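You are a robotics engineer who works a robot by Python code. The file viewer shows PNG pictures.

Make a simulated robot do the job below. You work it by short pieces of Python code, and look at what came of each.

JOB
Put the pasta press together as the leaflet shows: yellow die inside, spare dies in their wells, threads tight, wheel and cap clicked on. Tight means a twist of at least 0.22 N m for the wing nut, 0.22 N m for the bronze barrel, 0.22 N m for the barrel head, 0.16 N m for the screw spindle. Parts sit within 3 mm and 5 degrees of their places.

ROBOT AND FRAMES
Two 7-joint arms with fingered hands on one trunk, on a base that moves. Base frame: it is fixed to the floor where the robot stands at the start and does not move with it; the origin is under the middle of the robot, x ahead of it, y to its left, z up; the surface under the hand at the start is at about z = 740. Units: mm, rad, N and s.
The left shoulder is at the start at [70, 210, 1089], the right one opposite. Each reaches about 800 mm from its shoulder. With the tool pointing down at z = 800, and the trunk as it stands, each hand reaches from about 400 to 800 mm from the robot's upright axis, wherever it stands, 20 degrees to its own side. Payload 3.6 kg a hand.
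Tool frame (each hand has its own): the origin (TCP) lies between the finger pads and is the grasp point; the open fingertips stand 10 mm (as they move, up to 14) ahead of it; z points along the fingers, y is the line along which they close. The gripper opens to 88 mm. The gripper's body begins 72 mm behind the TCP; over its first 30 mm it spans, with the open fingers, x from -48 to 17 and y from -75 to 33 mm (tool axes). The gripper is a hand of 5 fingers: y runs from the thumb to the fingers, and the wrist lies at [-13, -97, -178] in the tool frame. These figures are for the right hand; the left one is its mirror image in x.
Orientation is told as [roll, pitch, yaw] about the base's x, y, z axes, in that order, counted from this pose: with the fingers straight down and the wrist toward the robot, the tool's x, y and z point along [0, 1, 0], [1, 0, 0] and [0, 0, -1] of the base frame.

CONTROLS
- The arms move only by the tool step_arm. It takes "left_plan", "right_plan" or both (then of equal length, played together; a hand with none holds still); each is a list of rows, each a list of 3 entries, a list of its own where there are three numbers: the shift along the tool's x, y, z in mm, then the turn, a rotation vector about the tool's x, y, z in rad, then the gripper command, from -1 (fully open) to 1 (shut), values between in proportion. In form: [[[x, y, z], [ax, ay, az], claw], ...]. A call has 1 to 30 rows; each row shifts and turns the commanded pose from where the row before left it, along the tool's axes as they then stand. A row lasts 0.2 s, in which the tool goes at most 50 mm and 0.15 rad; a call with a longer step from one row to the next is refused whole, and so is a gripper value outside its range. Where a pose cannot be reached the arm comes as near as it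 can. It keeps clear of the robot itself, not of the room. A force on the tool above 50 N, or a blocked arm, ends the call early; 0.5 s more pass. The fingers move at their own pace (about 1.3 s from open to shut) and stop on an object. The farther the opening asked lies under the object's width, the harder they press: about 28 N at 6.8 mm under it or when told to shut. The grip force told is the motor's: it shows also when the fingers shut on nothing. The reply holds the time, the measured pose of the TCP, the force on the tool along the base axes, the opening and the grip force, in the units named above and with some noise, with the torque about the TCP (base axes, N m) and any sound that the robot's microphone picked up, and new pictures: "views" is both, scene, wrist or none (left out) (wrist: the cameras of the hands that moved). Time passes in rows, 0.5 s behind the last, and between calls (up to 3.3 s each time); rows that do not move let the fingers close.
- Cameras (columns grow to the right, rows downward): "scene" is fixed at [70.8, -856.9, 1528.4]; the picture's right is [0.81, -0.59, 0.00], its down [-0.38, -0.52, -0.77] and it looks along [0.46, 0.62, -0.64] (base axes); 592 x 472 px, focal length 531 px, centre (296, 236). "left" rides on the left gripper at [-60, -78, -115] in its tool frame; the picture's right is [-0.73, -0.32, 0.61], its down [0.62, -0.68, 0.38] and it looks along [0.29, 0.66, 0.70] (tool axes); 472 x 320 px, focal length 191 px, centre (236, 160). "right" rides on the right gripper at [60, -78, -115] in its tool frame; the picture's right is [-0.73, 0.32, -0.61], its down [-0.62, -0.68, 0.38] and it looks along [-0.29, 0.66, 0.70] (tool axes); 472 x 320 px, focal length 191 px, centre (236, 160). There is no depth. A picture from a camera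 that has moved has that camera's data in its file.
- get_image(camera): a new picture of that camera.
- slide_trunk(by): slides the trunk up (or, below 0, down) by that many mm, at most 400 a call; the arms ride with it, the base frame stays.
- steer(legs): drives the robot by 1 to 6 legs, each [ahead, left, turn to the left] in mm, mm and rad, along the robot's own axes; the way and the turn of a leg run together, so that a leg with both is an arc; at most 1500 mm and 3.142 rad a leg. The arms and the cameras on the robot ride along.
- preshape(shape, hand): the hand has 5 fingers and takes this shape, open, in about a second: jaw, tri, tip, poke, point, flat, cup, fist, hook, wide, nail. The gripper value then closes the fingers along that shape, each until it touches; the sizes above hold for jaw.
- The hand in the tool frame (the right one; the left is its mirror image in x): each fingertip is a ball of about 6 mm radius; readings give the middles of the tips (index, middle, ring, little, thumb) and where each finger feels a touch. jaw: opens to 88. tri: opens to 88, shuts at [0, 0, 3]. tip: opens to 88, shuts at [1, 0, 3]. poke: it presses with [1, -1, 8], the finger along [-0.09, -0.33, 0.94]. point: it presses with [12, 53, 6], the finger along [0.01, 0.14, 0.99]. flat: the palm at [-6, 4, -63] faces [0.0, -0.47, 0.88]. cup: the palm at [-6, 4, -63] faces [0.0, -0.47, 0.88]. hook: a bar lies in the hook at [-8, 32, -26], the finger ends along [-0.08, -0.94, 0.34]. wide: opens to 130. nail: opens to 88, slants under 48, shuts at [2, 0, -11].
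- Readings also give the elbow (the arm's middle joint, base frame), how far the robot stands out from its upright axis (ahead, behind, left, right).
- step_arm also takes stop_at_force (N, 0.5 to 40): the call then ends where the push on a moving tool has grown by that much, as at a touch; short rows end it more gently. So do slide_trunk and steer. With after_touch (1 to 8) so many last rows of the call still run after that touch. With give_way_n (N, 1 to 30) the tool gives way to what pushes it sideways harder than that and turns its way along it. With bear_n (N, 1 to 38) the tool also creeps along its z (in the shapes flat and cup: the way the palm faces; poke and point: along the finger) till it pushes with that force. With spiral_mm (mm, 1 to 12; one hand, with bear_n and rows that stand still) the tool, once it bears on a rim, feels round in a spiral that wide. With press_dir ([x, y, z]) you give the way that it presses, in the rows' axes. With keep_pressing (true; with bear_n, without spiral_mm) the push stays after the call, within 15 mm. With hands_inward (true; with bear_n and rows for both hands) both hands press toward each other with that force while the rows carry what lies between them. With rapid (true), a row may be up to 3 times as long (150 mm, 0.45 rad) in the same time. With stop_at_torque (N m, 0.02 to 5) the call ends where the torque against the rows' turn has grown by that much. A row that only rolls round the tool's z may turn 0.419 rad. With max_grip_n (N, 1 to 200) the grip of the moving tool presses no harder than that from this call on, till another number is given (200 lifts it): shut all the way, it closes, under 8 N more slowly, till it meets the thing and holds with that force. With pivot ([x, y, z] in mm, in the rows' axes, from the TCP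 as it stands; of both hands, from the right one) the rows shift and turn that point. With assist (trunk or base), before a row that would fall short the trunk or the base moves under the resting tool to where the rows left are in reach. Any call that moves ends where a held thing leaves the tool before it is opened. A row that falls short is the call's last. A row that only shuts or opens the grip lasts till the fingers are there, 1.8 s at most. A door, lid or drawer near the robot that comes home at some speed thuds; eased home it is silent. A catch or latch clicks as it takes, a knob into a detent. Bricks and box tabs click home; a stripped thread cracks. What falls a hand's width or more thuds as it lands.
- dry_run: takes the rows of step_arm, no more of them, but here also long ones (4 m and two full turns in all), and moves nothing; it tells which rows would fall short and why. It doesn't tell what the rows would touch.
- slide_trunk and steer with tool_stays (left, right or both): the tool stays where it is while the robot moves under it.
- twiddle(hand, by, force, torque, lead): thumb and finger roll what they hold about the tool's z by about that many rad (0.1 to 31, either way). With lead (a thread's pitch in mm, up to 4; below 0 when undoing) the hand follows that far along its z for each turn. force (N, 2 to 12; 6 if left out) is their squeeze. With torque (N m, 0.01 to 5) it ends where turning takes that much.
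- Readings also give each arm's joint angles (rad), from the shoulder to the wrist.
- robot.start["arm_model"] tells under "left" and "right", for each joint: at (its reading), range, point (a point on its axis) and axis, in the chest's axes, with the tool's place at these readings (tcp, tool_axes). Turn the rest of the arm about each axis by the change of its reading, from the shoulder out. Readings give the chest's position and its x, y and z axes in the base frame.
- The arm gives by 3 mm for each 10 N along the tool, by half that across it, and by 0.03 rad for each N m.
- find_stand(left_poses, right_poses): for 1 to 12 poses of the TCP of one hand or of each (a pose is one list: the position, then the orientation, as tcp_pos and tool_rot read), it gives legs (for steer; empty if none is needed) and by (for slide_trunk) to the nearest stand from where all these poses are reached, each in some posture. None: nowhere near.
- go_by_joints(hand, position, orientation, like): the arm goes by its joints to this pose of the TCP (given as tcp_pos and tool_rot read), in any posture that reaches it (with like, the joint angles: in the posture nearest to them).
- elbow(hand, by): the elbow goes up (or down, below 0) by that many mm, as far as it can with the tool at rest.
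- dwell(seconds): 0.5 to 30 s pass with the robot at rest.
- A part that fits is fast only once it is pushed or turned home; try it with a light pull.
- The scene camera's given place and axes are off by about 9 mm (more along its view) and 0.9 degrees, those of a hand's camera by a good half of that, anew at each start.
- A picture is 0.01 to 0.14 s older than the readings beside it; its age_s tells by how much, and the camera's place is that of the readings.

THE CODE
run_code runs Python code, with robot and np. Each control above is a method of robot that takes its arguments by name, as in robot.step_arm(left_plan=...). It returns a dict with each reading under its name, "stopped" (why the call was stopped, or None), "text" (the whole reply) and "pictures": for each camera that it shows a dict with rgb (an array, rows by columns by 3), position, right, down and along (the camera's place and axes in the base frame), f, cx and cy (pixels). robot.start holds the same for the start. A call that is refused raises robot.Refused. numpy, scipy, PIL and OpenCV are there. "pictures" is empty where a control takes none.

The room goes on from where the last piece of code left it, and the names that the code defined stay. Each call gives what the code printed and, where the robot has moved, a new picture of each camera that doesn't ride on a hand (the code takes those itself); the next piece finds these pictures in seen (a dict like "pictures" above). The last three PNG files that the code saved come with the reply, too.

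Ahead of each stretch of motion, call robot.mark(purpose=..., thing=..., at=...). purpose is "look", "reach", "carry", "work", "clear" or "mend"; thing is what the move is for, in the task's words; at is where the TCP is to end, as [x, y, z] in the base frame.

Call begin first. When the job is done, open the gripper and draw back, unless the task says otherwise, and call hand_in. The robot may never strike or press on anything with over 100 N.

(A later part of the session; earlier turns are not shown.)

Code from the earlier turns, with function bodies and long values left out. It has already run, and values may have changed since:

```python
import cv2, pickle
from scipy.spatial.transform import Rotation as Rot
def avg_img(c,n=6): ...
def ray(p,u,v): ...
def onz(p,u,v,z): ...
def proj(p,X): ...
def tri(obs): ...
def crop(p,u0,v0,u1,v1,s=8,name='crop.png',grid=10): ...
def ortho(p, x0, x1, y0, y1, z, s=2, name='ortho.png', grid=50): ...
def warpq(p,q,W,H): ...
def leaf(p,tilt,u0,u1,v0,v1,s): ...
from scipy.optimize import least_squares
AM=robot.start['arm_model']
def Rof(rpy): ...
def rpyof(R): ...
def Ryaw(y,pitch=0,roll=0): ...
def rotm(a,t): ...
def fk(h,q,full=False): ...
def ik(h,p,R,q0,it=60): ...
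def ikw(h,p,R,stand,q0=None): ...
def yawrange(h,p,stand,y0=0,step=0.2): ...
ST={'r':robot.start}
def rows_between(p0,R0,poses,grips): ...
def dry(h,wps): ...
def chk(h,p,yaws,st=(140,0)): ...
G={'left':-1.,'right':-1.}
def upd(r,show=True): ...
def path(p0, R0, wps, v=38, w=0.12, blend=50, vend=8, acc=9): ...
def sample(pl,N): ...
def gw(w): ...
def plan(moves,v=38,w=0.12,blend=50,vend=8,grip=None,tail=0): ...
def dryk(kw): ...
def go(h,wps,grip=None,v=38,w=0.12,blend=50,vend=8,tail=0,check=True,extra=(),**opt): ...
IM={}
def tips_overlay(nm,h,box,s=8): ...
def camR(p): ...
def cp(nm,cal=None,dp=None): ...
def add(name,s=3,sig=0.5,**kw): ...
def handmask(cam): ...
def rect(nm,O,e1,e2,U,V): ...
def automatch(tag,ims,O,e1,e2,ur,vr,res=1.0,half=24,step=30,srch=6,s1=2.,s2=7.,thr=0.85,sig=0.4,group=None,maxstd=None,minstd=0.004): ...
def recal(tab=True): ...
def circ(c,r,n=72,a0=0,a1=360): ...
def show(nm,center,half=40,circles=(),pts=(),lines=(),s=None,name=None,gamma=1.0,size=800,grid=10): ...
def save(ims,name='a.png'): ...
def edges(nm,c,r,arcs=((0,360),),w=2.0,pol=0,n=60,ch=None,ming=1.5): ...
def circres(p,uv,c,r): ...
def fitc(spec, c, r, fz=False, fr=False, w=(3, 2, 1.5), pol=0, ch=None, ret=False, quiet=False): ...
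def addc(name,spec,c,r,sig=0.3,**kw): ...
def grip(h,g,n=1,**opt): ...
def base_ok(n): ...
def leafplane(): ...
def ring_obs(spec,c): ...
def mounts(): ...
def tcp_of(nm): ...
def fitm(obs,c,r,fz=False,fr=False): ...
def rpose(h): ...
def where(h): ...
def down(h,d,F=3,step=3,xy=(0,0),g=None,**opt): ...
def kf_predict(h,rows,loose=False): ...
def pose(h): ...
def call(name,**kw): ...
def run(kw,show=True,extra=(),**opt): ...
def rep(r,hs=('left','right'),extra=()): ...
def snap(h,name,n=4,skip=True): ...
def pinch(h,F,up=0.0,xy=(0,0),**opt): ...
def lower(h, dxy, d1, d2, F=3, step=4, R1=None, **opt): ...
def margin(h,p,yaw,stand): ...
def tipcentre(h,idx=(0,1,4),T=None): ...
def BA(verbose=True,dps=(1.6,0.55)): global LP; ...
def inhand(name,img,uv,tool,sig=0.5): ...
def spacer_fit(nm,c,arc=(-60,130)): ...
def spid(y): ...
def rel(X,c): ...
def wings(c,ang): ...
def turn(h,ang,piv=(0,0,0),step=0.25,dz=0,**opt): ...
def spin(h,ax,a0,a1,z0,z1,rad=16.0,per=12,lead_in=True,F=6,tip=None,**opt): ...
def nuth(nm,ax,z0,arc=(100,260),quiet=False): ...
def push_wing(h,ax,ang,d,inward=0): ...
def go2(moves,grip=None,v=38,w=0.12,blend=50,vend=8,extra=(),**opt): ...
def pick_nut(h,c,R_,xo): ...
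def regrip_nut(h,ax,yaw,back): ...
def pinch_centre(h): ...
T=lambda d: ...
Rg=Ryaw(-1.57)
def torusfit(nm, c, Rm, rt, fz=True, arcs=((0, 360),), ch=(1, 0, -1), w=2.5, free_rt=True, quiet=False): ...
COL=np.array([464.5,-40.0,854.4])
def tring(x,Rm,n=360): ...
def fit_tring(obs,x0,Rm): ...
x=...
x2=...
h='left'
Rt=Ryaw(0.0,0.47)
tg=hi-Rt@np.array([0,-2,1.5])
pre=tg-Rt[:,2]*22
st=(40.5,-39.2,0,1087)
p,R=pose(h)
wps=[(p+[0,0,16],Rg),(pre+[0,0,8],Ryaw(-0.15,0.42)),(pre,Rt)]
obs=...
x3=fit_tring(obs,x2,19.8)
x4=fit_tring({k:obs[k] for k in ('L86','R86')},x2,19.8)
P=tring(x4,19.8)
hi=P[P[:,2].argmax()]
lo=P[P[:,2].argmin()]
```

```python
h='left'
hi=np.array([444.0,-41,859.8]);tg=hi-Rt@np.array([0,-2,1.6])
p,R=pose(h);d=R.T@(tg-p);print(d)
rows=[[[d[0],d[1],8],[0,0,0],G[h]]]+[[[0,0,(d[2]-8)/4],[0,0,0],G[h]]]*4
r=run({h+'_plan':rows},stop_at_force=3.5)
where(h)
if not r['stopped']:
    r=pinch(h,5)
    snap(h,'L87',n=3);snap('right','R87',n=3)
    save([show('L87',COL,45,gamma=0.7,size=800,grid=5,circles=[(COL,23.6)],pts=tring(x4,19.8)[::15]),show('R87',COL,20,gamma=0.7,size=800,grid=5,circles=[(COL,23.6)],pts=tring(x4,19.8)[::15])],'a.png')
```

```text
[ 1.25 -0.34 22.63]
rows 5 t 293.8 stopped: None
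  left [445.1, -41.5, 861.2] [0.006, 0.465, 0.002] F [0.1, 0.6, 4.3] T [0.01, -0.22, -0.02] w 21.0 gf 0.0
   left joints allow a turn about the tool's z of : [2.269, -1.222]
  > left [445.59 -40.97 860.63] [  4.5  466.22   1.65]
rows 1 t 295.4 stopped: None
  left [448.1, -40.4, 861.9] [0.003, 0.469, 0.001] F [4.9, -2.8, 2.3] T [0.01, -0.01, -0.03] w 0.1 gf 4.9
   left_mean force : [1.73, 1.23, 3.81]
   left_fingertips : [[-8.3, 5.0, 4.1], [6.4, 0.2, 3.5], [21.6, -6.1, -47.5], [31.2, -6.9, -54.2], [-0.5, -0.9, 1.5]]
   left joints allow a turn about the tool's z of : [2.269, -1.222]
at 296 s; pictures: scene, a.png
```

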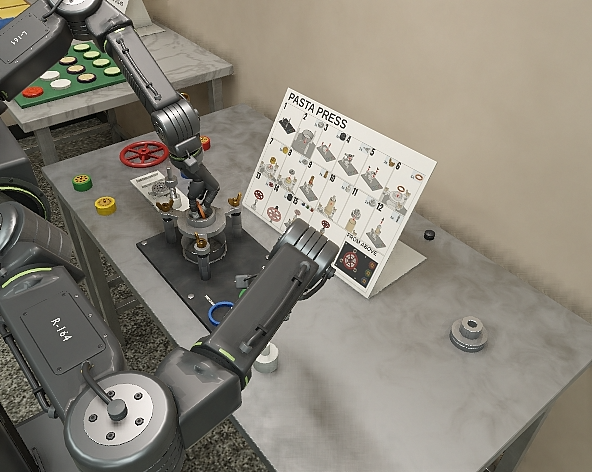

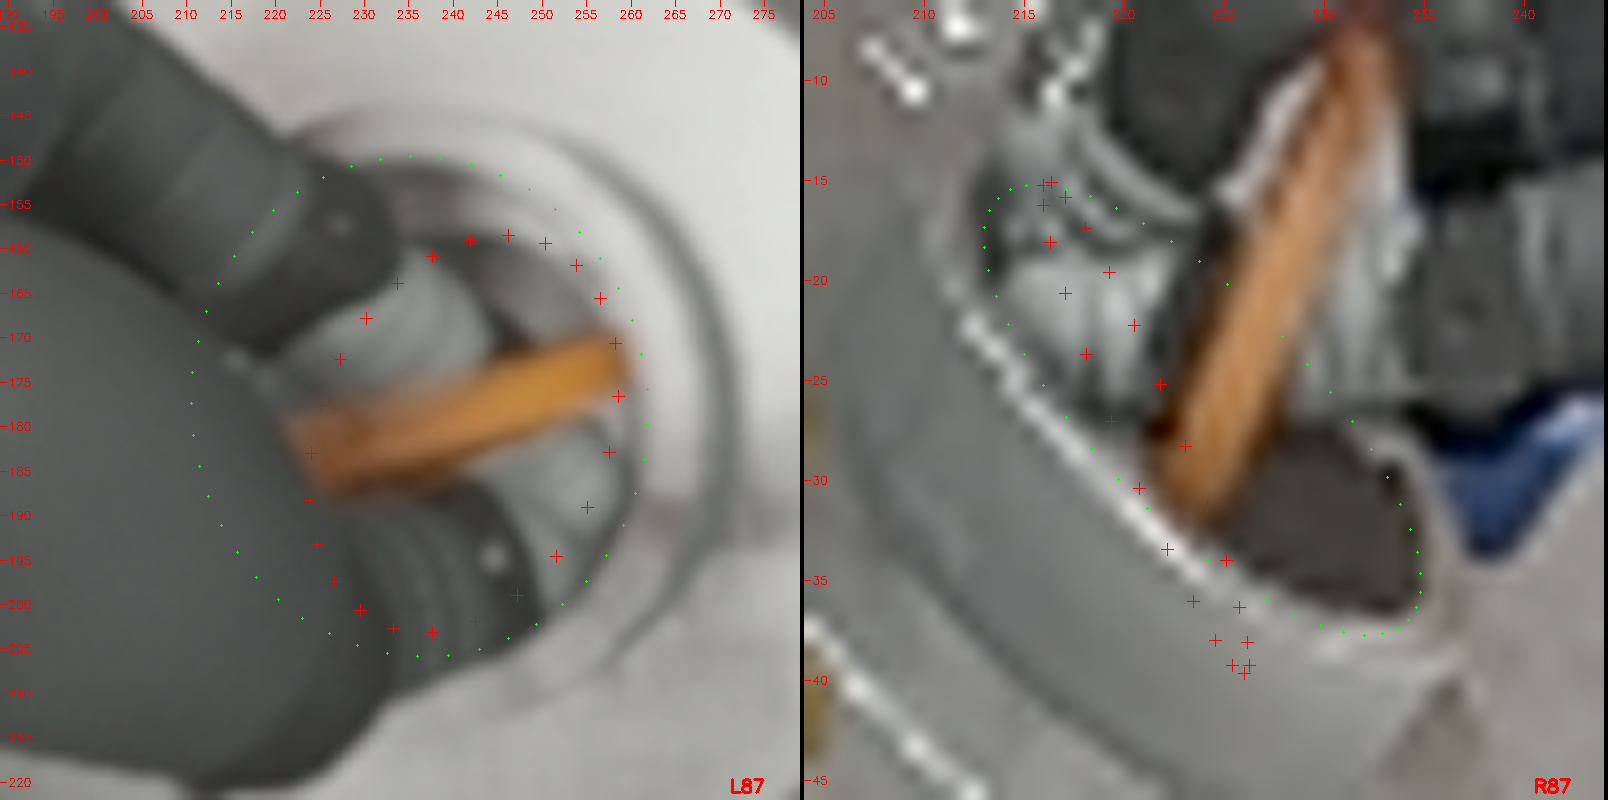

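```python
print(ST['r']['text'][:700])
snap('scene','S87',n=3)
save([show('L87',COL,80,gamma=0.7,size=800),show('R87',COL,40,gamma=0.7,size=800,grid=5)],'a.png')
save([show('S87',COL+[0,0,15],28,gamma=0.8,size=840,grid=5,circles=[(COL,23.6),(COL,30)])],'b.png')
```

```text
t: 295.4
left_tcp_pos: [448.1, -40.4, 861.9]
left_tool_rot: [0.003, 0.469, 0.001]
left_wrist_force: [4.9, -2.8, 2.3]
left_mean force: [1.73, 1.23, 3.81]
left_ft_torque: [0.01, -0.01, -0.03]
left_gripper_width: 0.1
left_grasp_force: 4.9
left_shape: tri
left_fingertips: [[-8.3, 5.0, 4.1], [6.4, 0.2, 3.5], [21.6, -6.1, -47.5], [31.2, -6.9, -54.2], [-0.5, -0.9, 1.5]]
left_joint angles: [2.065, 0.239, -2.155, 1.951, 1.698, -0.998, 1.581]
left_elbow: [384.7, 219.4, 1215.5]
right_tcp_pos: [430.9, -369.5, 903.4]
right_tool_rot: [0.004, -0.001, 1.099]
right_wrist_force: [0.0, 0.2, -0.2]
right_mean force: [-0.13, -0.11, 0.16]
right_ft_torque: [0.01, 0.02, -0.01]
right_gripper_width: 60.8
right_grasp_f
at 298 s; pictures: a.png, b.png
```

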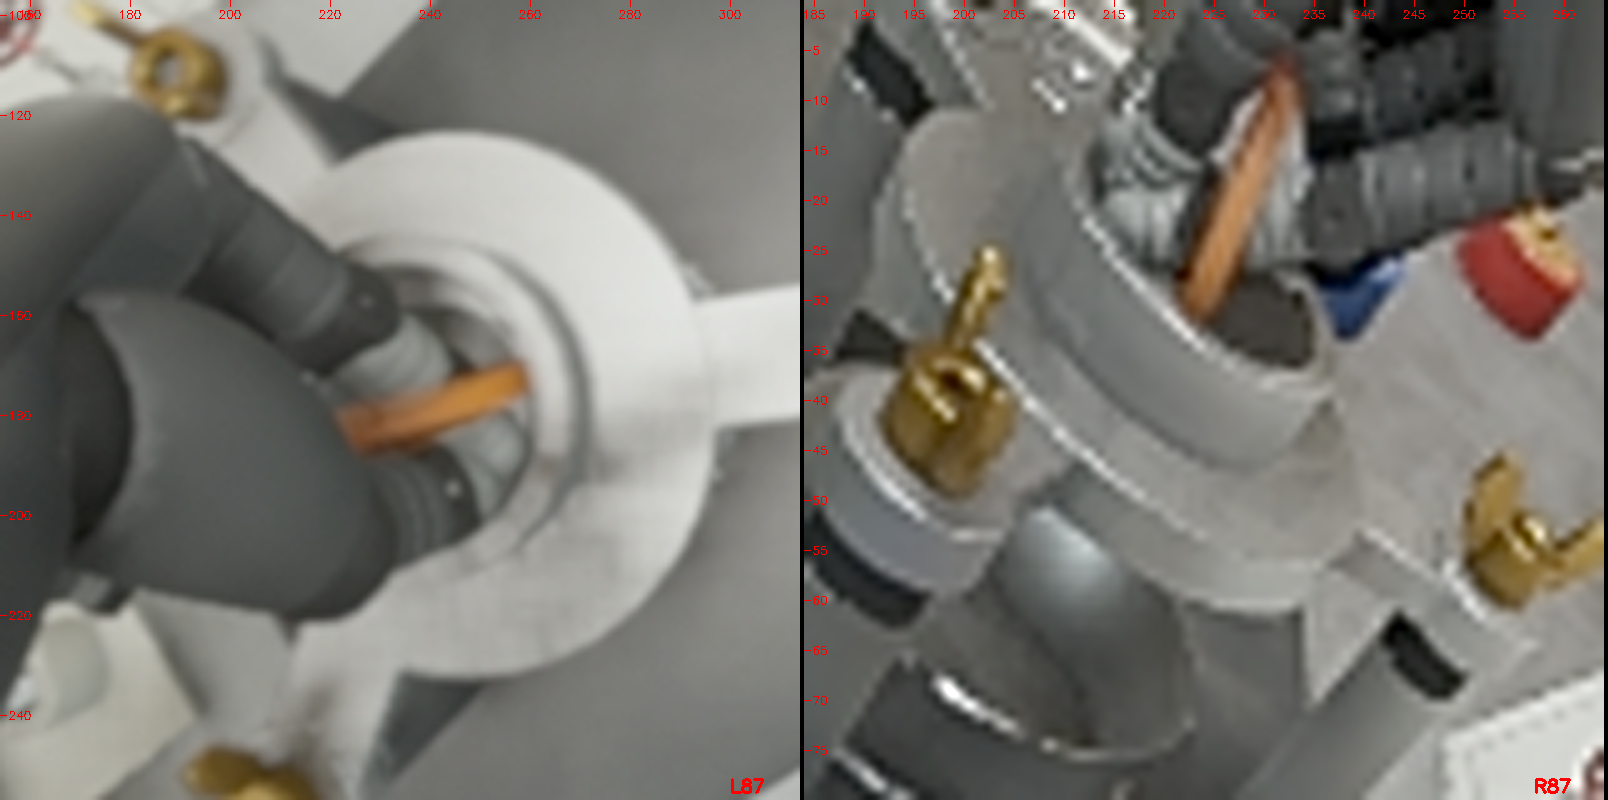

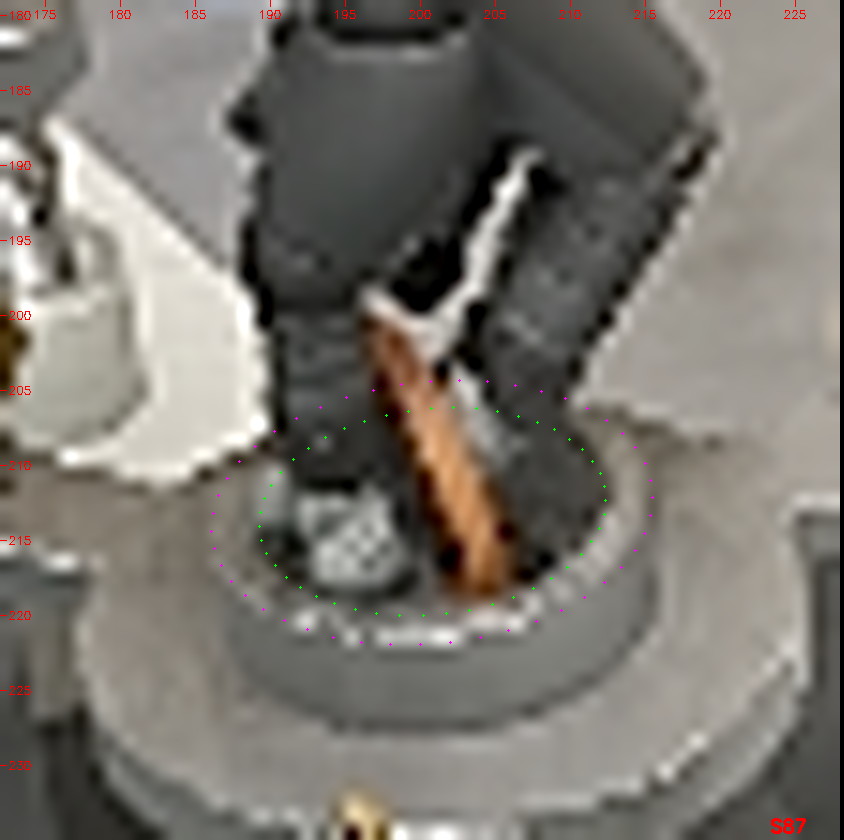

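```python
obs={'L87':[(256,173),(250,175),(240,178.5),(230,181.5),(224,183)],'R87':[(223.3,30),(225.5,24),(228,17.5),(230.5,12),(231.8,8)],'S87':[(203.5,217),(202,212),(199.5,206),(197.6,201.5)]}
def fit_tring2(obs,ends,x0,Rm):
    def f(x):
        P=tring(x,Rm,720);o=[]
        for k,uv in obs.items():
            q=proj(cp(k),P);o+=[np.linalg.norm(q-np.array(e),axis=1).min() for e in uv]
        for k,e,d in ends:
            q=proj(cp(k),tring(x,Rm+2.8,720));d=np.array(d)/np.linalg.norm(d);o.append((q@d).max()-np.array(e)@d)
        o.append((x[1]+40)*0.5)
        return np.array(o)
    s=least_squares(f,np.array(x0,float),x_scale=[1,1,1,.05,.05],loss='soft_l1');print(s.x,s.fun.round(1));return s.x
x5=fit_tring2(obs,[('R87',(232.2,6.3),(9,-24)),('S87',(196.8,199.7),(-6.5,-18)),('L87',(259.5,172),(37,-11))],[463,-40,855,0,1.5],19.8)
P=tring(x5,19.8);hi=P[P[:,2].argmax()];lo=P[P[:,2].argmin()];n=Rot.from_rotvec([x5[3],x5[4],0]).apply([0,0,1]);print('normal',n,'hi',hi,'lo',lo)
p,R=pose('left');print([ (p+R@np.array(t)).round(1) for t in ST['r']['left_fingertips']]);print('hi in tool',R.T@(hi-p))
save([show('L87',COL,45,gamma=0.7,size=640,pts=P[::15]),show('R87',COL+[0,0,8],22,gamma=0.7,size=640,pts=P[::15]),show('S87',COL+[0,0,8],20,gamma=0.7,size=640,pts=P[::15])])
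```

```text
[462.81 -41.44 865.25   0.56   1.33] [ 0.7  0.   0.   0.1  0.2  0.1  1.5  0.9  0.1  1.5  1.3  1.   0.1  0.1 -0.1  0.9  0.2 -0.7]
normal [ 0.91 -0.38  0.13] hi [460.52 -40.38 884.89] lo [465.09 -42.49 845.61]
[array([450.8, -48.8, 855.2]), array([446.8, -34.1, 857.9]), array([464.3, -19.1, 906.3]), array([466.6,  -9.5, 912.7]), array([446.7, -41.1, 860.2])]
hi in tool [  0.25   0.25 -26.77]
at 298 s; pictures: a.png
```

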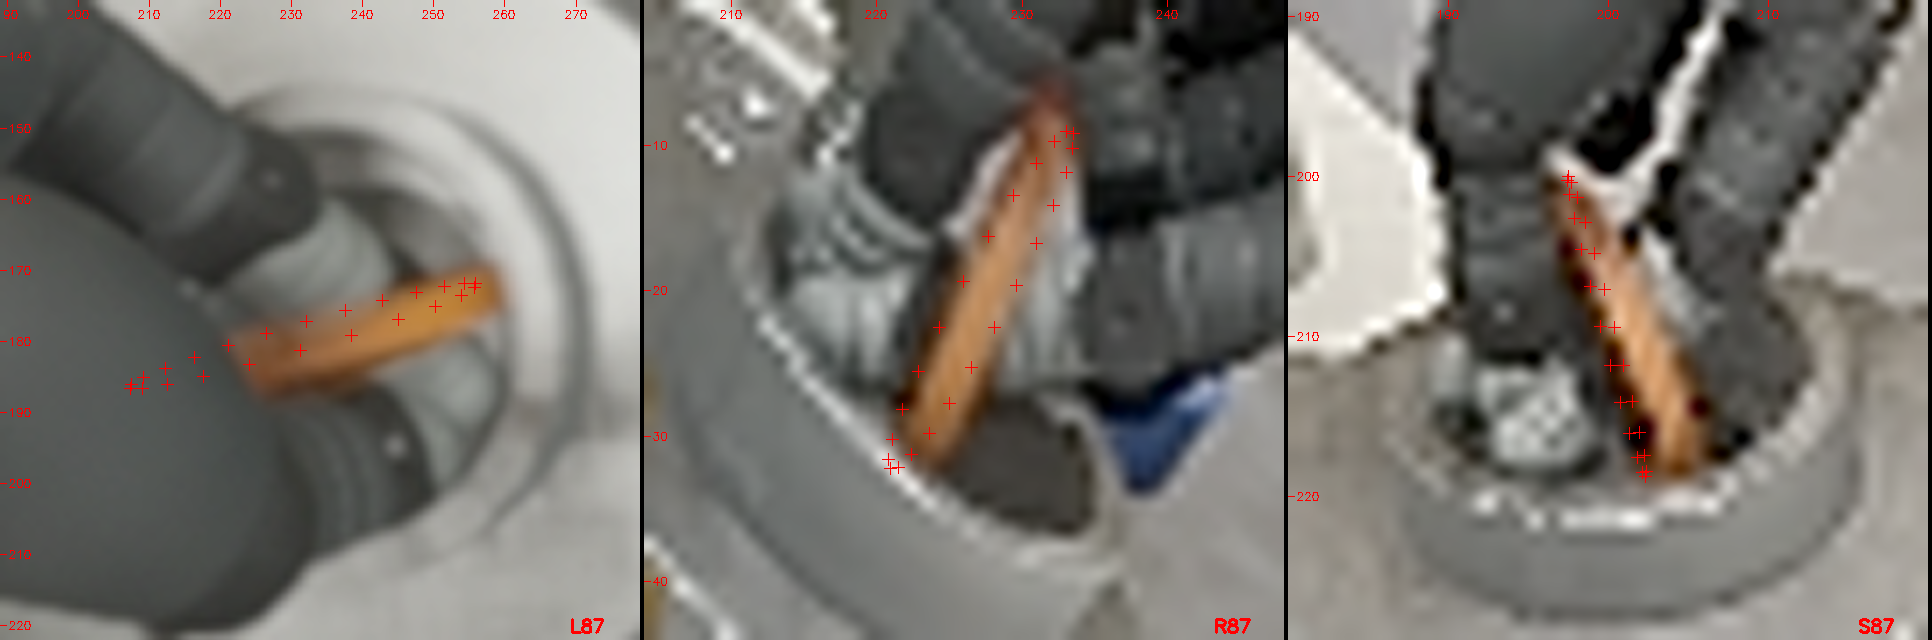

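```python
for k in IM:
    if k[0]=='L' and 'tips' in IM[k] and k[1:].isdigit():
        t=IM[k]['tips'];print(k,t[0],t[1],t[4][1]) if int(k[1:]) in (0,1,2,3,11,16,17,36,79,86,87) else None
def toolgrid(k,xp,u0=130,v0=60,u1=300,v1=260,s=4):
    c=cp(k);p,R=IM[k]['tcp'];rgb=(255*(c['rgb']/255.)**0.6).astype(np.uint8)
    ys=np.arange(-10,80.01,0.125);zs=np.arange(-70,20.01,0.125);Y,Z=np.meshgrid(ys,zs)
    X=p+np.stack([0*Y+xp,Y,Z],-1).reshape(-1,3)@R.T;uv=proj(c,X).reshape(*Y.shape,2).astype(np.float32)-0.5
    im=cv2.remap(rgb,uv[...,0],uv[...,1],cv2.INTER_CUBIC).copy()
    for y in range(-10,81,10):cv2.line(im,((y+10)*8,0),((y+10)*8,720),(255,0,0),1);cv2.putText(im,str(y),((y+10)*8+2,12),0,.4,(255,255,0))
    for z in range(-70,21,10):cv2.line(im,(0,(z+70)*8),(720,(z+70)*8),(255,0,0),1);cv2.putText(im,str(z),(2,(z+70)*8-2),0,.4,(255,255,0))
    t=IM[k]['tips'][0];cv2.circle(im,(int((t[1]+10)*8),int((t[2]+70)*8)),48,(0,255,0),1)
    return im[:720,:720]
save([cv2.resize(toolgrid(k,-7),(600,600)) for k in ('L87','L79','L16')],'a.png')
c=cp('R87')
for nm,uv in (('tip',(216.5,22)),('dip',(237,21.5)),('far',(255,17.5))):
    o,d=ray(c,*uv);X=o+d*(-48.8-o[1])/d[1];p,R=IM['L87']['tcp'];print(nm,X,R.T@(X-p))
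```

```text
L11 [-7.1 48.1  3.8] [ 6.8 49.7  2.9] -51.0
L16 [-7.1 31.2  3.1] [ 6.5 30.4  3.2] -32.3
L17 [-7.1 31.2  3.1] [ 6.5 30.4  3.2] -32.3
L36 [-7.1 31.2  3.1] [ 6.5 30.4  3.2] -32.3
L79 [-7.  34.   2.1] [ 7.1 34.   3. ] -35.2
L86 [-7.5 17.4  4.2] [ 6.5 17.5  2.1] -17.5
L87 [-8.3  5.   4.1] [6.4 0.2 3.5] -0.9
tip [446.93 -48.8  856.19] [-8.26  1.09  4.95]
dip [474.79 -48.8  877.58] [ -8.18  16.27 -26.72]
far [495.64 -48.8  900.47] [ -8.1   24.53 -56.57]
at 298 s; pictures: a.png
```

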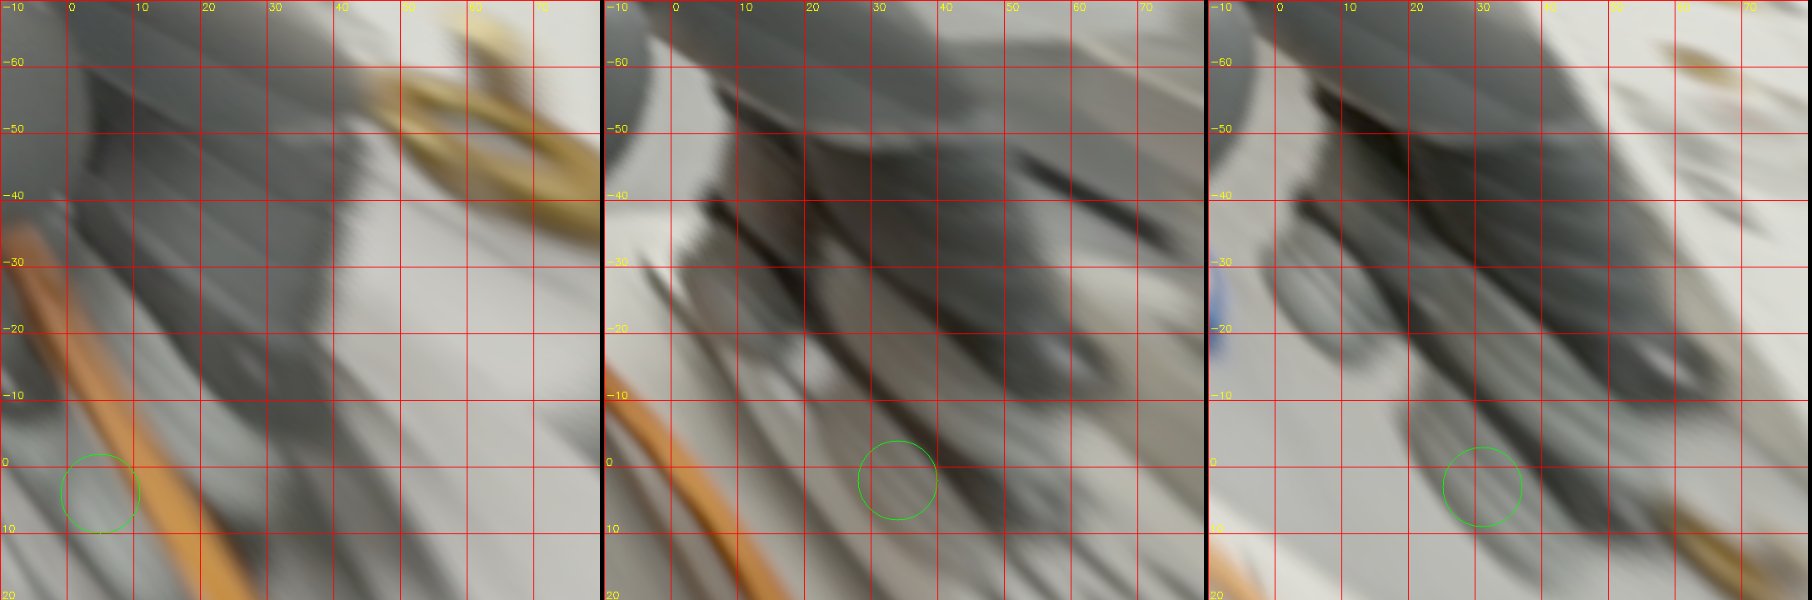

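```python
def toolgrid2(k,kh,xp,y0=-50,y1=70,z0=-70,z1=20,s=6):
    c=cp(k);p,R=IM[kh]['tcp'];rgb=(255*(c['rgb']/255.)**0.6).astype(np.uint8)
    ys=np.arange(y0,y1,1/s);zs=np.arange(z0,z1,1/s);Y,Z=np.meshgrid(ys,zs)
    X=p+np.stack([0*Y+xp,Y,Z],-1).reshape(-1,3)@R.T;uv=proj(c,X).reshape(*Y.shape,2).astype(np.float32)-0.5
    im=cv2.remap(rgb,uv[...,0],uv[...,1],cv2.INTER_CUBIC).copy()
    for y in range(y0,y1,10):cv2.line(im,((y-y0)*s,0),((y-y0)*s,2000),(255,0,0),1);cv2.putText(im,str(y),((y-y0)*s+2,12),0,.4,(255,255,0))
    for z in range(z0,z1,10):cv2.line(im,(0,(z-z0)*s),(2000,(z-z0)*s),(255,0,0),1);cv2.putText(im,str(z),(2,(z-z0)*s-2),0,.4,(255,255,0))
    for i in (0,4):
        t=IM[kh]['tips'][i];cv2.circle(im,(int((t[1]-y0)*s),int((t[2]-z0)*s)),6*s,(0,255,0),1)
    d=R.T@(p-c['position']);print(k,'view dir in tool',(d/np.linalg.norm(d)).round(2))
    return im
save([toolgrid2('R87','L87',-7),toolgrid2('R86','L86',-7)],'a.png')
save([cv2.resize(IM['L79']['rgb'][90:270,150:300],None,fx=5,fy=5,interpolation=cv2.INTER_CUBIC),cv2.resize(IM['R67']['rgb'][90:290,170:340],None,fx=4.5,fy=4.5,interpolation=cv2.INTER_CUBIC)],'b.png')
```

```text
R87 view dir in tool [0.9  0.38 0.22]
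R86 view dir in tool [0.91 0.38 0.17]
at 298 s; pictures: a.png, b.png
```

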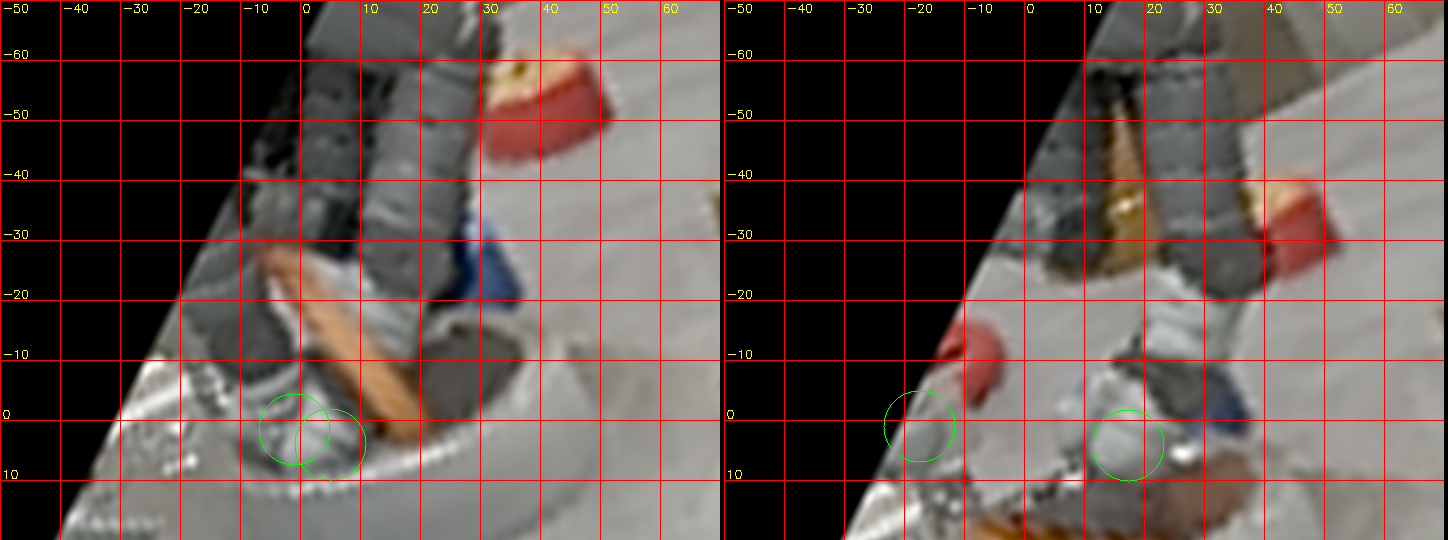

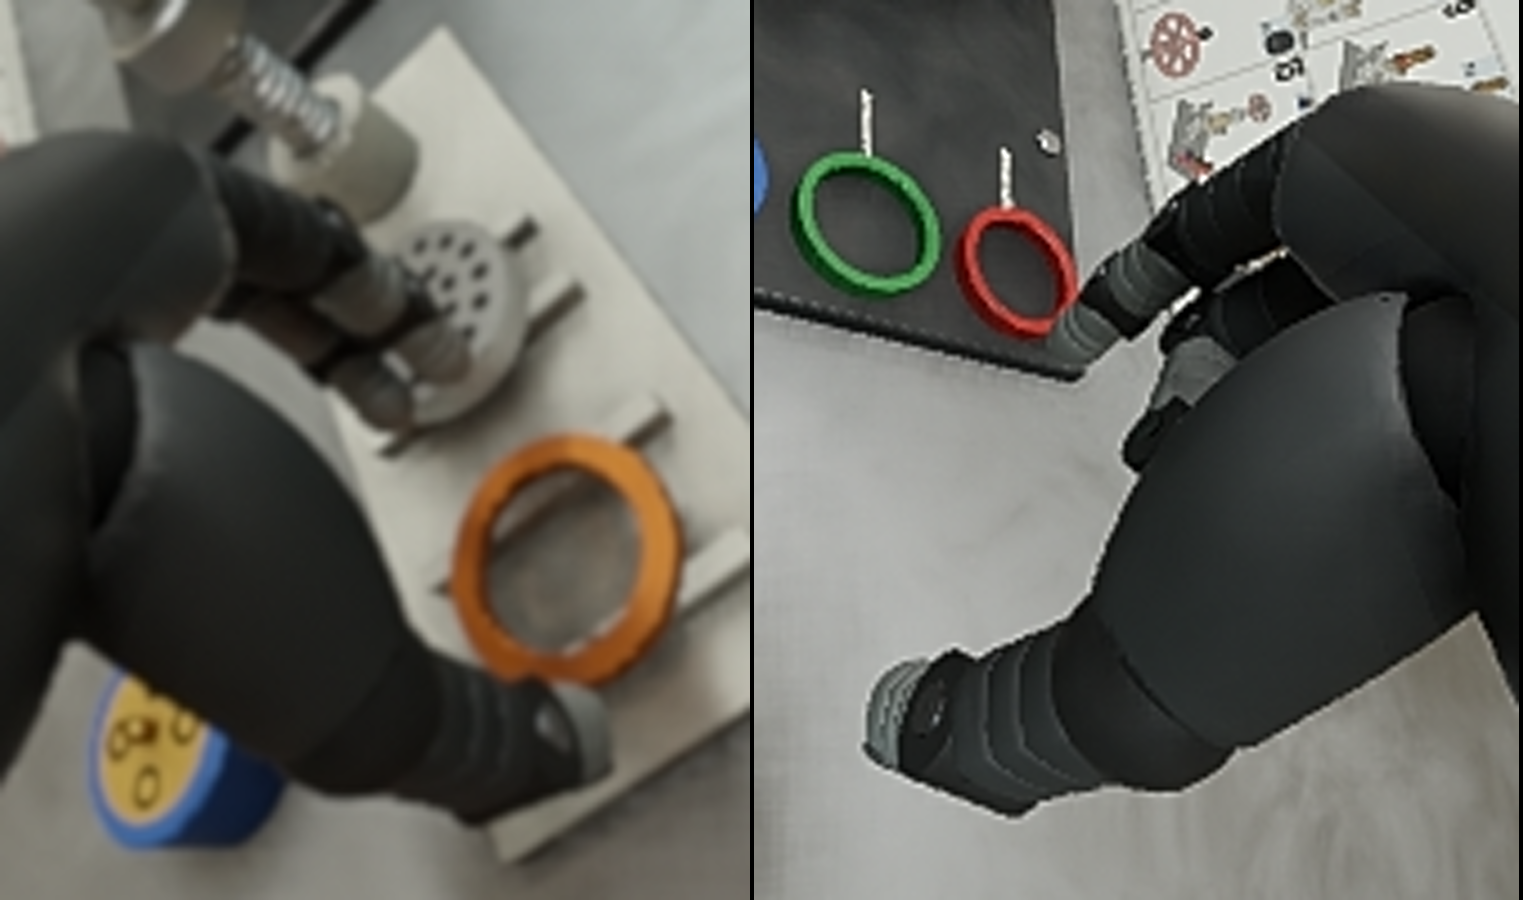

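```python
h='left'
p,R=pose(h)
robot.mark(purpose='mend',thing='orange gasket',at=[float(a) for a in (p+[24,-7,16]).round(1)])
go(h,[(p+[4,-1,17],Rt),(p+[24,-7,17],Rt)],v=10,blend=6,vend=3,extra=('fingertips',))
where(h)
snap(h,'L88',n=2);snap('right','R88',n=2);snap('scene','S88',n=2)
c0=COL+[20,-5,20]
save([show('L88',c0,50,gamma=0.7,size=640,circles=[(COL,23.6),(COL,30)]),show('R88',c0,26,gamma=0.7,size=640,circles=[(COL,23.6),(COL,30)]),show('S88',c0,24,gamma=0.7,size=640,circles=[(COL,23.6),(COL,30)])])
```

```text
rows 5 t 299.4 stopped: None
  left [469.8, -47.4, 877.0] [0.002, 0.467, 0.001] F [-0.5, -0.3, 0.1] T [0.02, 0.02, 0.02] w 0.1 gf 4.4
   left_fingertips : [[-7.0, -0.8, 2.0], [8.0, -2.6, 1.3], [21.0, -4.2, -53.9], [30.3, -5.5, -57.9], [-0.9, 0.9, 0.3]]
   left joints allow a turn about the tool's z of : [2.094, -1.047]
  > left [470.33 -48.   877.02] [  1.7  467.19  -0.09]
at 299 s; pictures: scene, a.png
```

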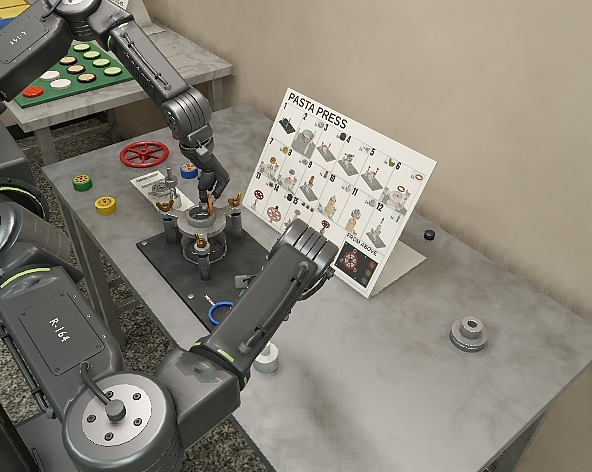

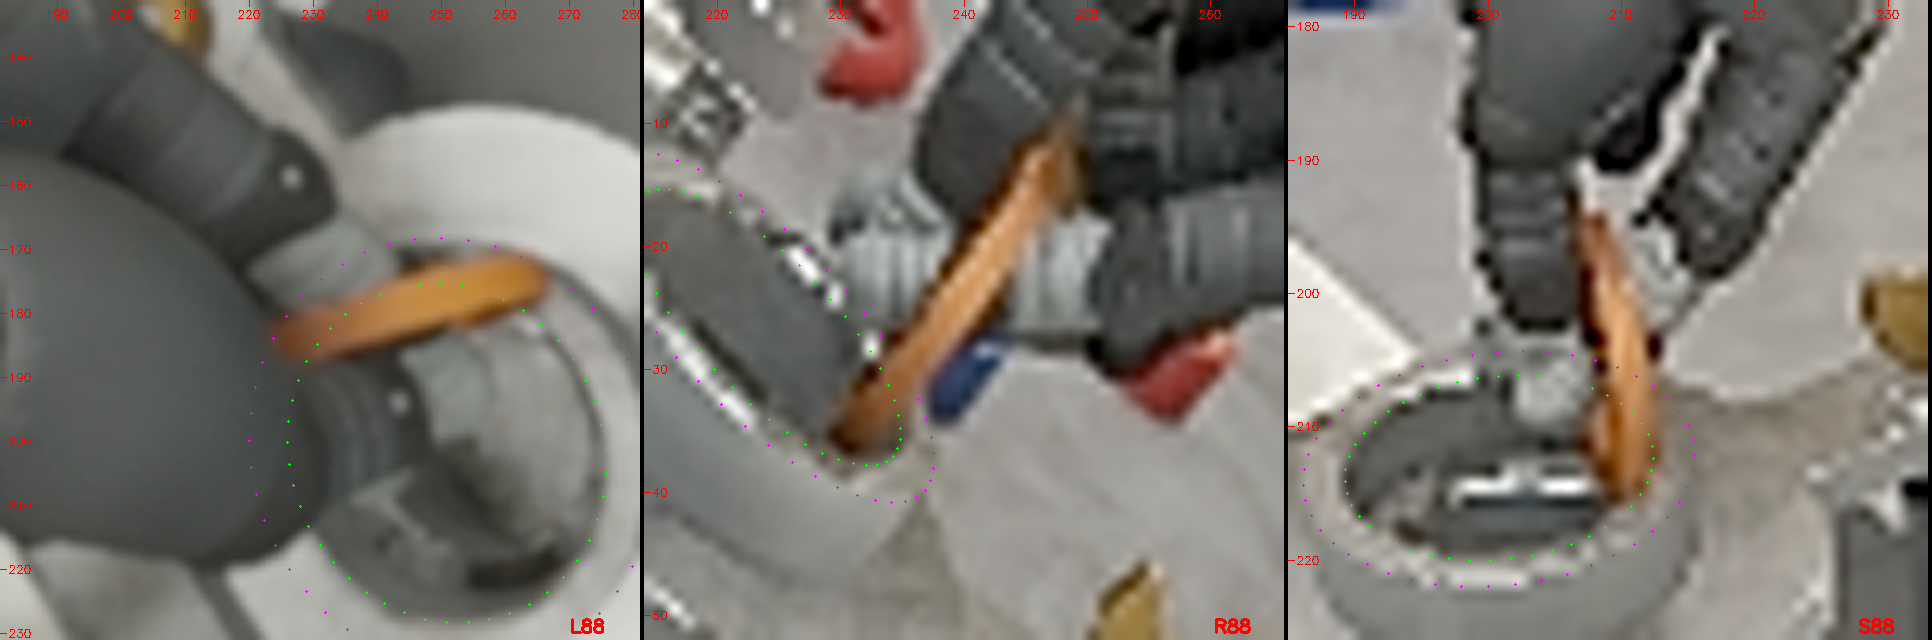

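```python
def fit_tring3(obs,ends,x0,Rm=19.8,prior=None):
    def f(x):
        P=tring(x,Rm,720);o=[]
        for k,uv in obs.items():
            q=proj(cp(k),P);o+=[0.7*np.linalg.norm(q-np.array(e),axis=1).min() for e in uv]
        for k,e,d in ends:
            q=proj(cp(k),tring(x,Rm+2.8,720));d=np.array(d)/np.linalg.norm(d);o.append((q@d).max()-np.array(e)@d)
        return np.array(o)
    s=least_squares(f,np.array(x0,float),x_scale=[1,1,1,.05,.05],loss='soft_l1');x=s.x
    P=tring(x,Rm);n=Rot.from_rotvec([x[3],x[4],0]).apply([0,0,1]);print(s.fun.round(1))
    print('centre',x[:3]-[COL[0],COL[1],0],'normal',n,'tilt %.0f'%np.degrees(np.arccos(abs(n[2]))),'hi',P[P[:,2].argmax()]-[COL[0],COL[1],0],'lo',P[P[:,2].argmin()]-[COL[0],COL[1],0]);return x
obs={'L88':[(262,174),(252,177),(242,180.5),(230,184.5)],'R88':[(232,33.5),(237,27),(241.5,20.5),(246.5,13)],'S88':[(210.7,213),(210.8,207),(209.5,201),(208,196)]}
x6=fit_tring3(obs,[('R88',(249,7.8),(18,-28)),('R88',(231,36.8),(-18,28)),('S88',(207,192.5),(-3,-20)),('S88',(210.3,216),(3,20)),('L88',(267,175),(37,-9))],[484,-47,876,0.5,1.55])
P=tring(x6,19.8)
save([show('L88',c0,50,gamma=0.7,size=640,pts=P[::15]),show('R88',c0,26,gamma=0.7,size=640,pts=P[::15]),show('S88',c0,24,gamma=0.7,size=640,pts=P[::15])])
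p,R=pose('left');print('tool',R.T@(x6[:3]-p),R.T@(P[P[:,2].argmax()]-p))
```

```text
[ 0.3  0.2  0.   0.   1.   0.4  0.1  0.   0.4  0.2  0.3  0.2 -2.7 -1.  -0.1 -1.4  0.2]
centre [ 15.29 -11.7  878.8 ] normal [ 0.94 -0.33  0.07] tilt 86 hi [ 13.97 -11.4  898.56] lo [ 16.61 -12.01 859.05]
tool [-3.69  7.64 -5.86] [ -3.36  -2.44 -22.9 ]
at 299 s; pictures: a.png
```

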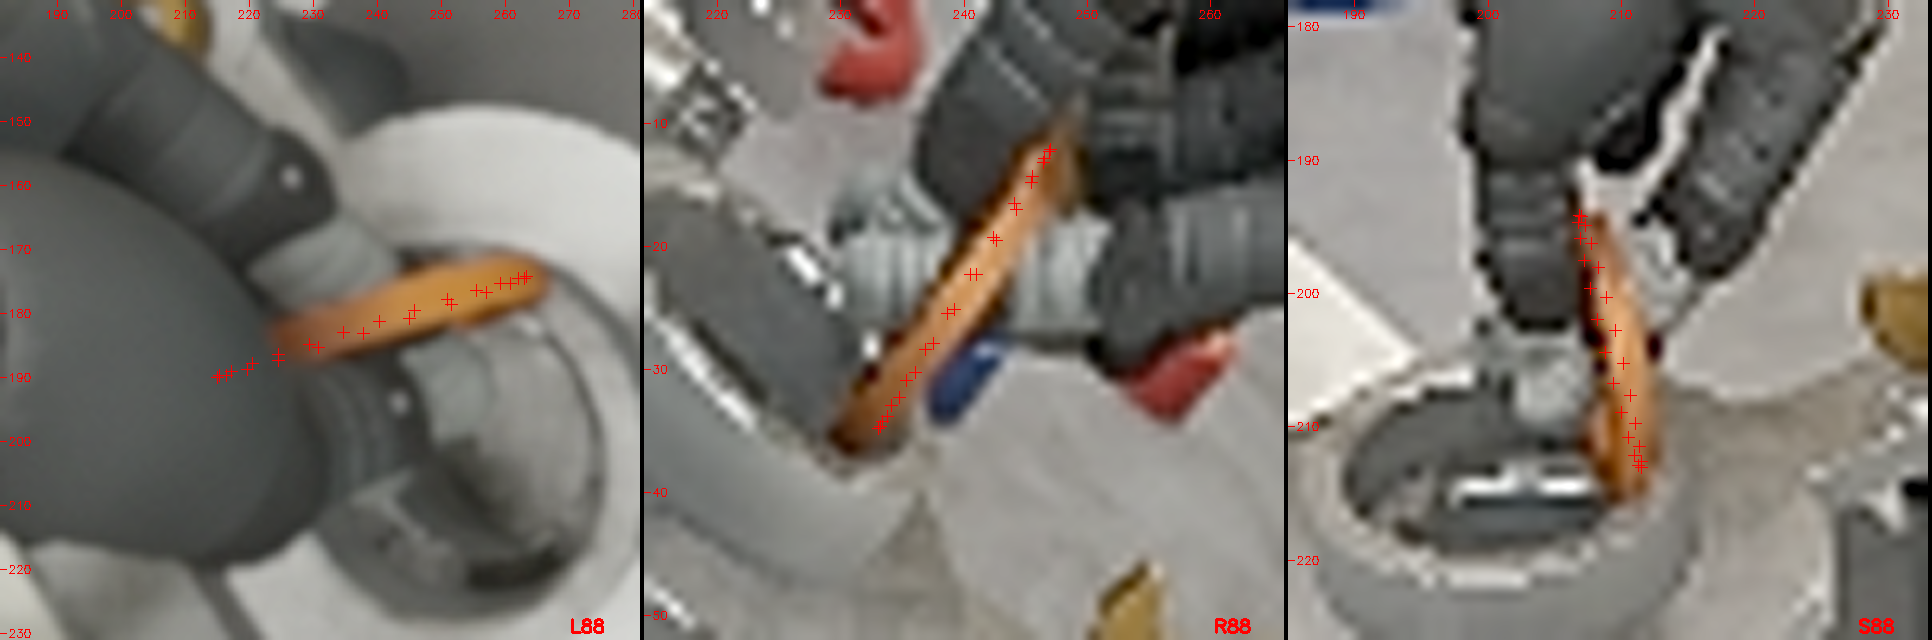

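```python
h='left'
u=np.array([0.94,-0.34,0]);C0=np.array([COL[0],COL[1],0])
p,R=pose(h);print(p-C0)
a=p+u*11+[0,2,4];b=a+[0,0,-7]
e=C0-u*8+[0,0,869]
m=(b+e)/2+[0,0,3]
go(h,[(p+[1,0,4],Rt),(a,Rt),(b,Rt)],v=8,blend=3,vend=3)
go(h,[(m,Ryaw(0,0.28)),(e,Ryaw(0,0.05))],v=7,w=0.07,blend=8,vend=3,extra=('fingertips',),stop_at_force=5)
where(h)
snap(h,'L89',n=2);snap('right','R89',n=2);snap('scene','S89',n=2)
c0=COL+[5,0,10]
save([show('L89',c0,50,gamma=0.7,size=640,circles=[(COL,23.6),(COL,30)]),show('R89',c0,24,gamma=0.7,size=640,circles=[(COL,23.6),(COL,30)]),show('S89',c0,22,gamma=0.7,size=640,circles=[(COL,23.6),(COL,30)])])
```

```text
[  5.83  -8.   877.02]
rows 3 t 300.5 stopped: None
  left [480.8, -49.4, 874.0] [0.002, 0.467, 0.001] F [0.6, 0.5, -0.4] T [0.01, 0.0, -0.01] w 0.1 gf 5.1
   left joints allow a turn about the tool's z of : [2.094, -1.047]
rows 7 t 302.5 stopped: None
  left [455.8, -36.6, 870.0] [-0.004, 0.055, -0.002] F [1.0, -0.2, 0.0] T [-0.06, 0.02, 0.02] w 0.1 gf 5.0
   left_fingertips : [[-7.0, -0.8, 2.0], [8.0, -2.6, 1.3], [21.0, -4.2, -53.9], [30.3, -5.5, -57.9], [-0.9, 0.9, 0.3]]
   left joints allow a turn about the tool's z of : [1.047, -1.745]
  > left [456.47 -36.96 869.14] [-2.63 53.02 -0.9 ]
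at 303 s; pictures: scene, a.png
```

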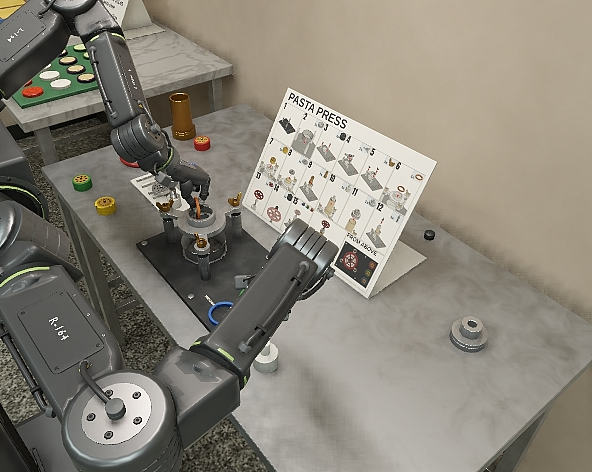

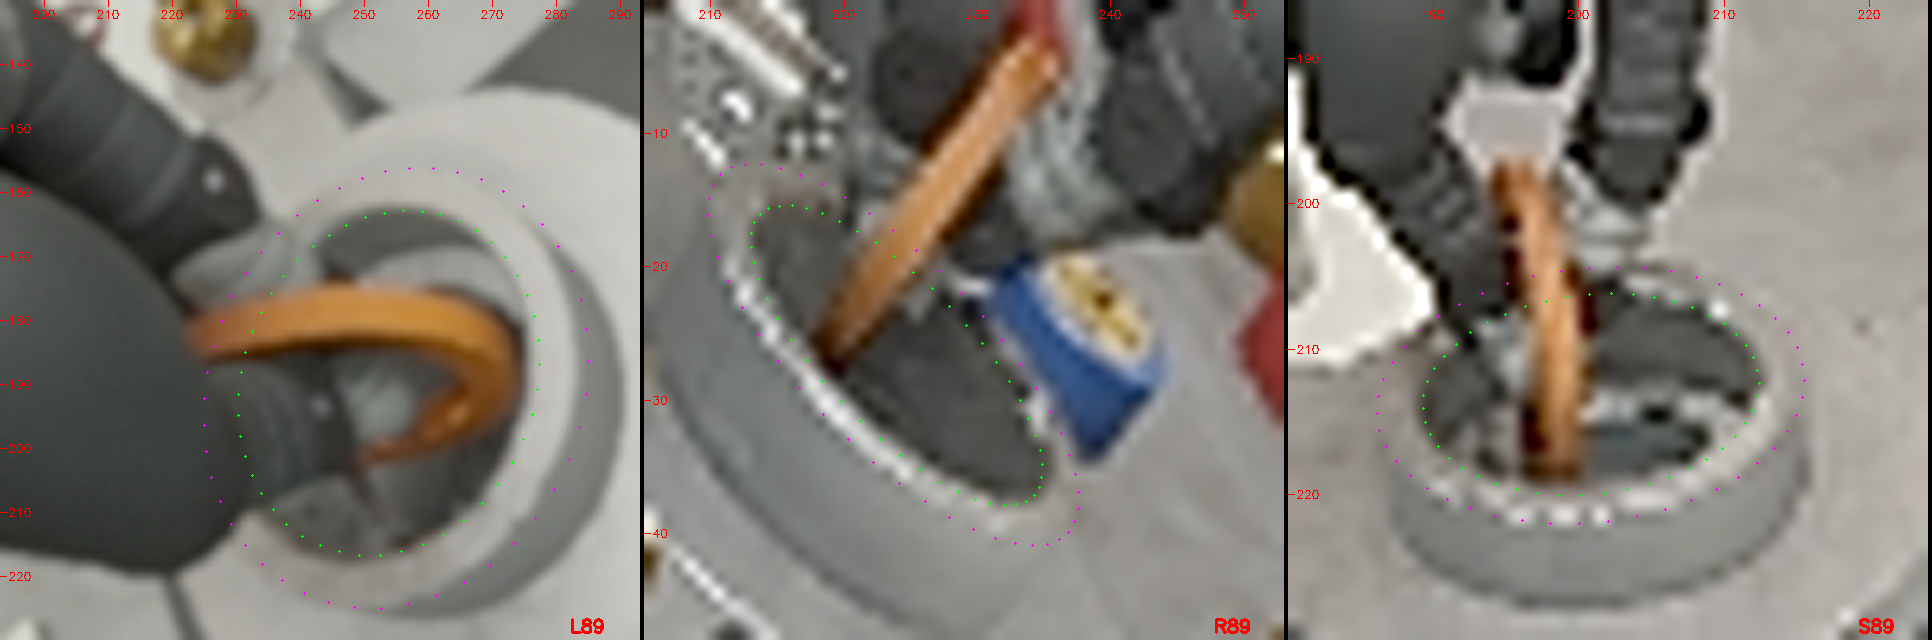

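```python
obs={'L89':[(225,181.5),(235,180),(247,178.5),(258,179.5),(267,184),(269.5,190),(264,197),(255,200.5)],'R89':[(219.5,26),(224,19),(229,12),(234,5)],'S89':[(198.3,217),(198.3,210),(197.3,204),(196,199)]}
x7=fit_tring3(obs,[('S89',(195.8,196.8),(-3,-20)),('L89',(274.5,187),(37,5))],[459,-38,865,0.4,1.5])
P=tring(x7,19.8)
save([show('L89',c0,50,gamma=0.7,size=640,pts=P[::15]),show('R89',c0,24,gamma=0.7,size=640,pts=P[::15]),show('S89',c0,22,gamma=0.7,size=640,pts=P[::15])])
p,R=pose('left');print('tool',R.T@(x7[:3]-p),R.T@(P[P[:,2].argmax()]-p))
```

```text
[ 0.8  0.4  0.   0.3  0.1  0.5  0.2  0.5  1.1  0.2  0.   0.6  0.2  0.1  0.4  0.2  0.1 -0.3]
centre [ -7.27   0.06 870.84] normal [ 0.93 -0.34 -0.13] tilt 83 hi [ -4.91  -0.85 890.48] lo [ -9.64   0.96 851.2 ]
tool [-2.99  0.67 -1.73] [ -3.94   1.99 -21.46]
at 303 s; pictures: a.png
```

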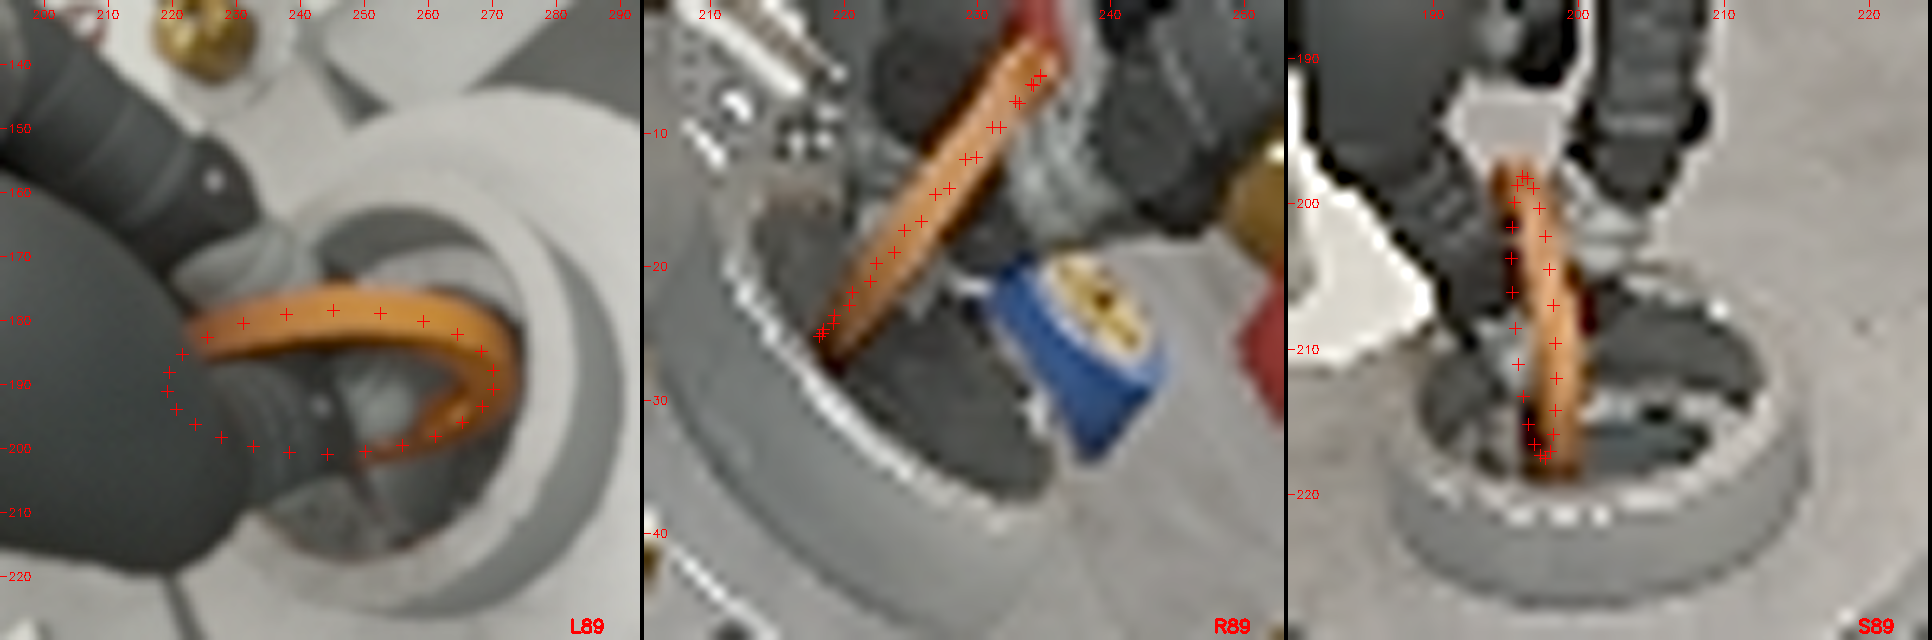

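```python
save([show('L81',(489,287,756),50,gamma=1.0,size=900,grid=5),show('L79',(489,287,756),50,gamma=1.0,size=900,grid=5)])
```

```text
at 303 s; pictures: a.png
```

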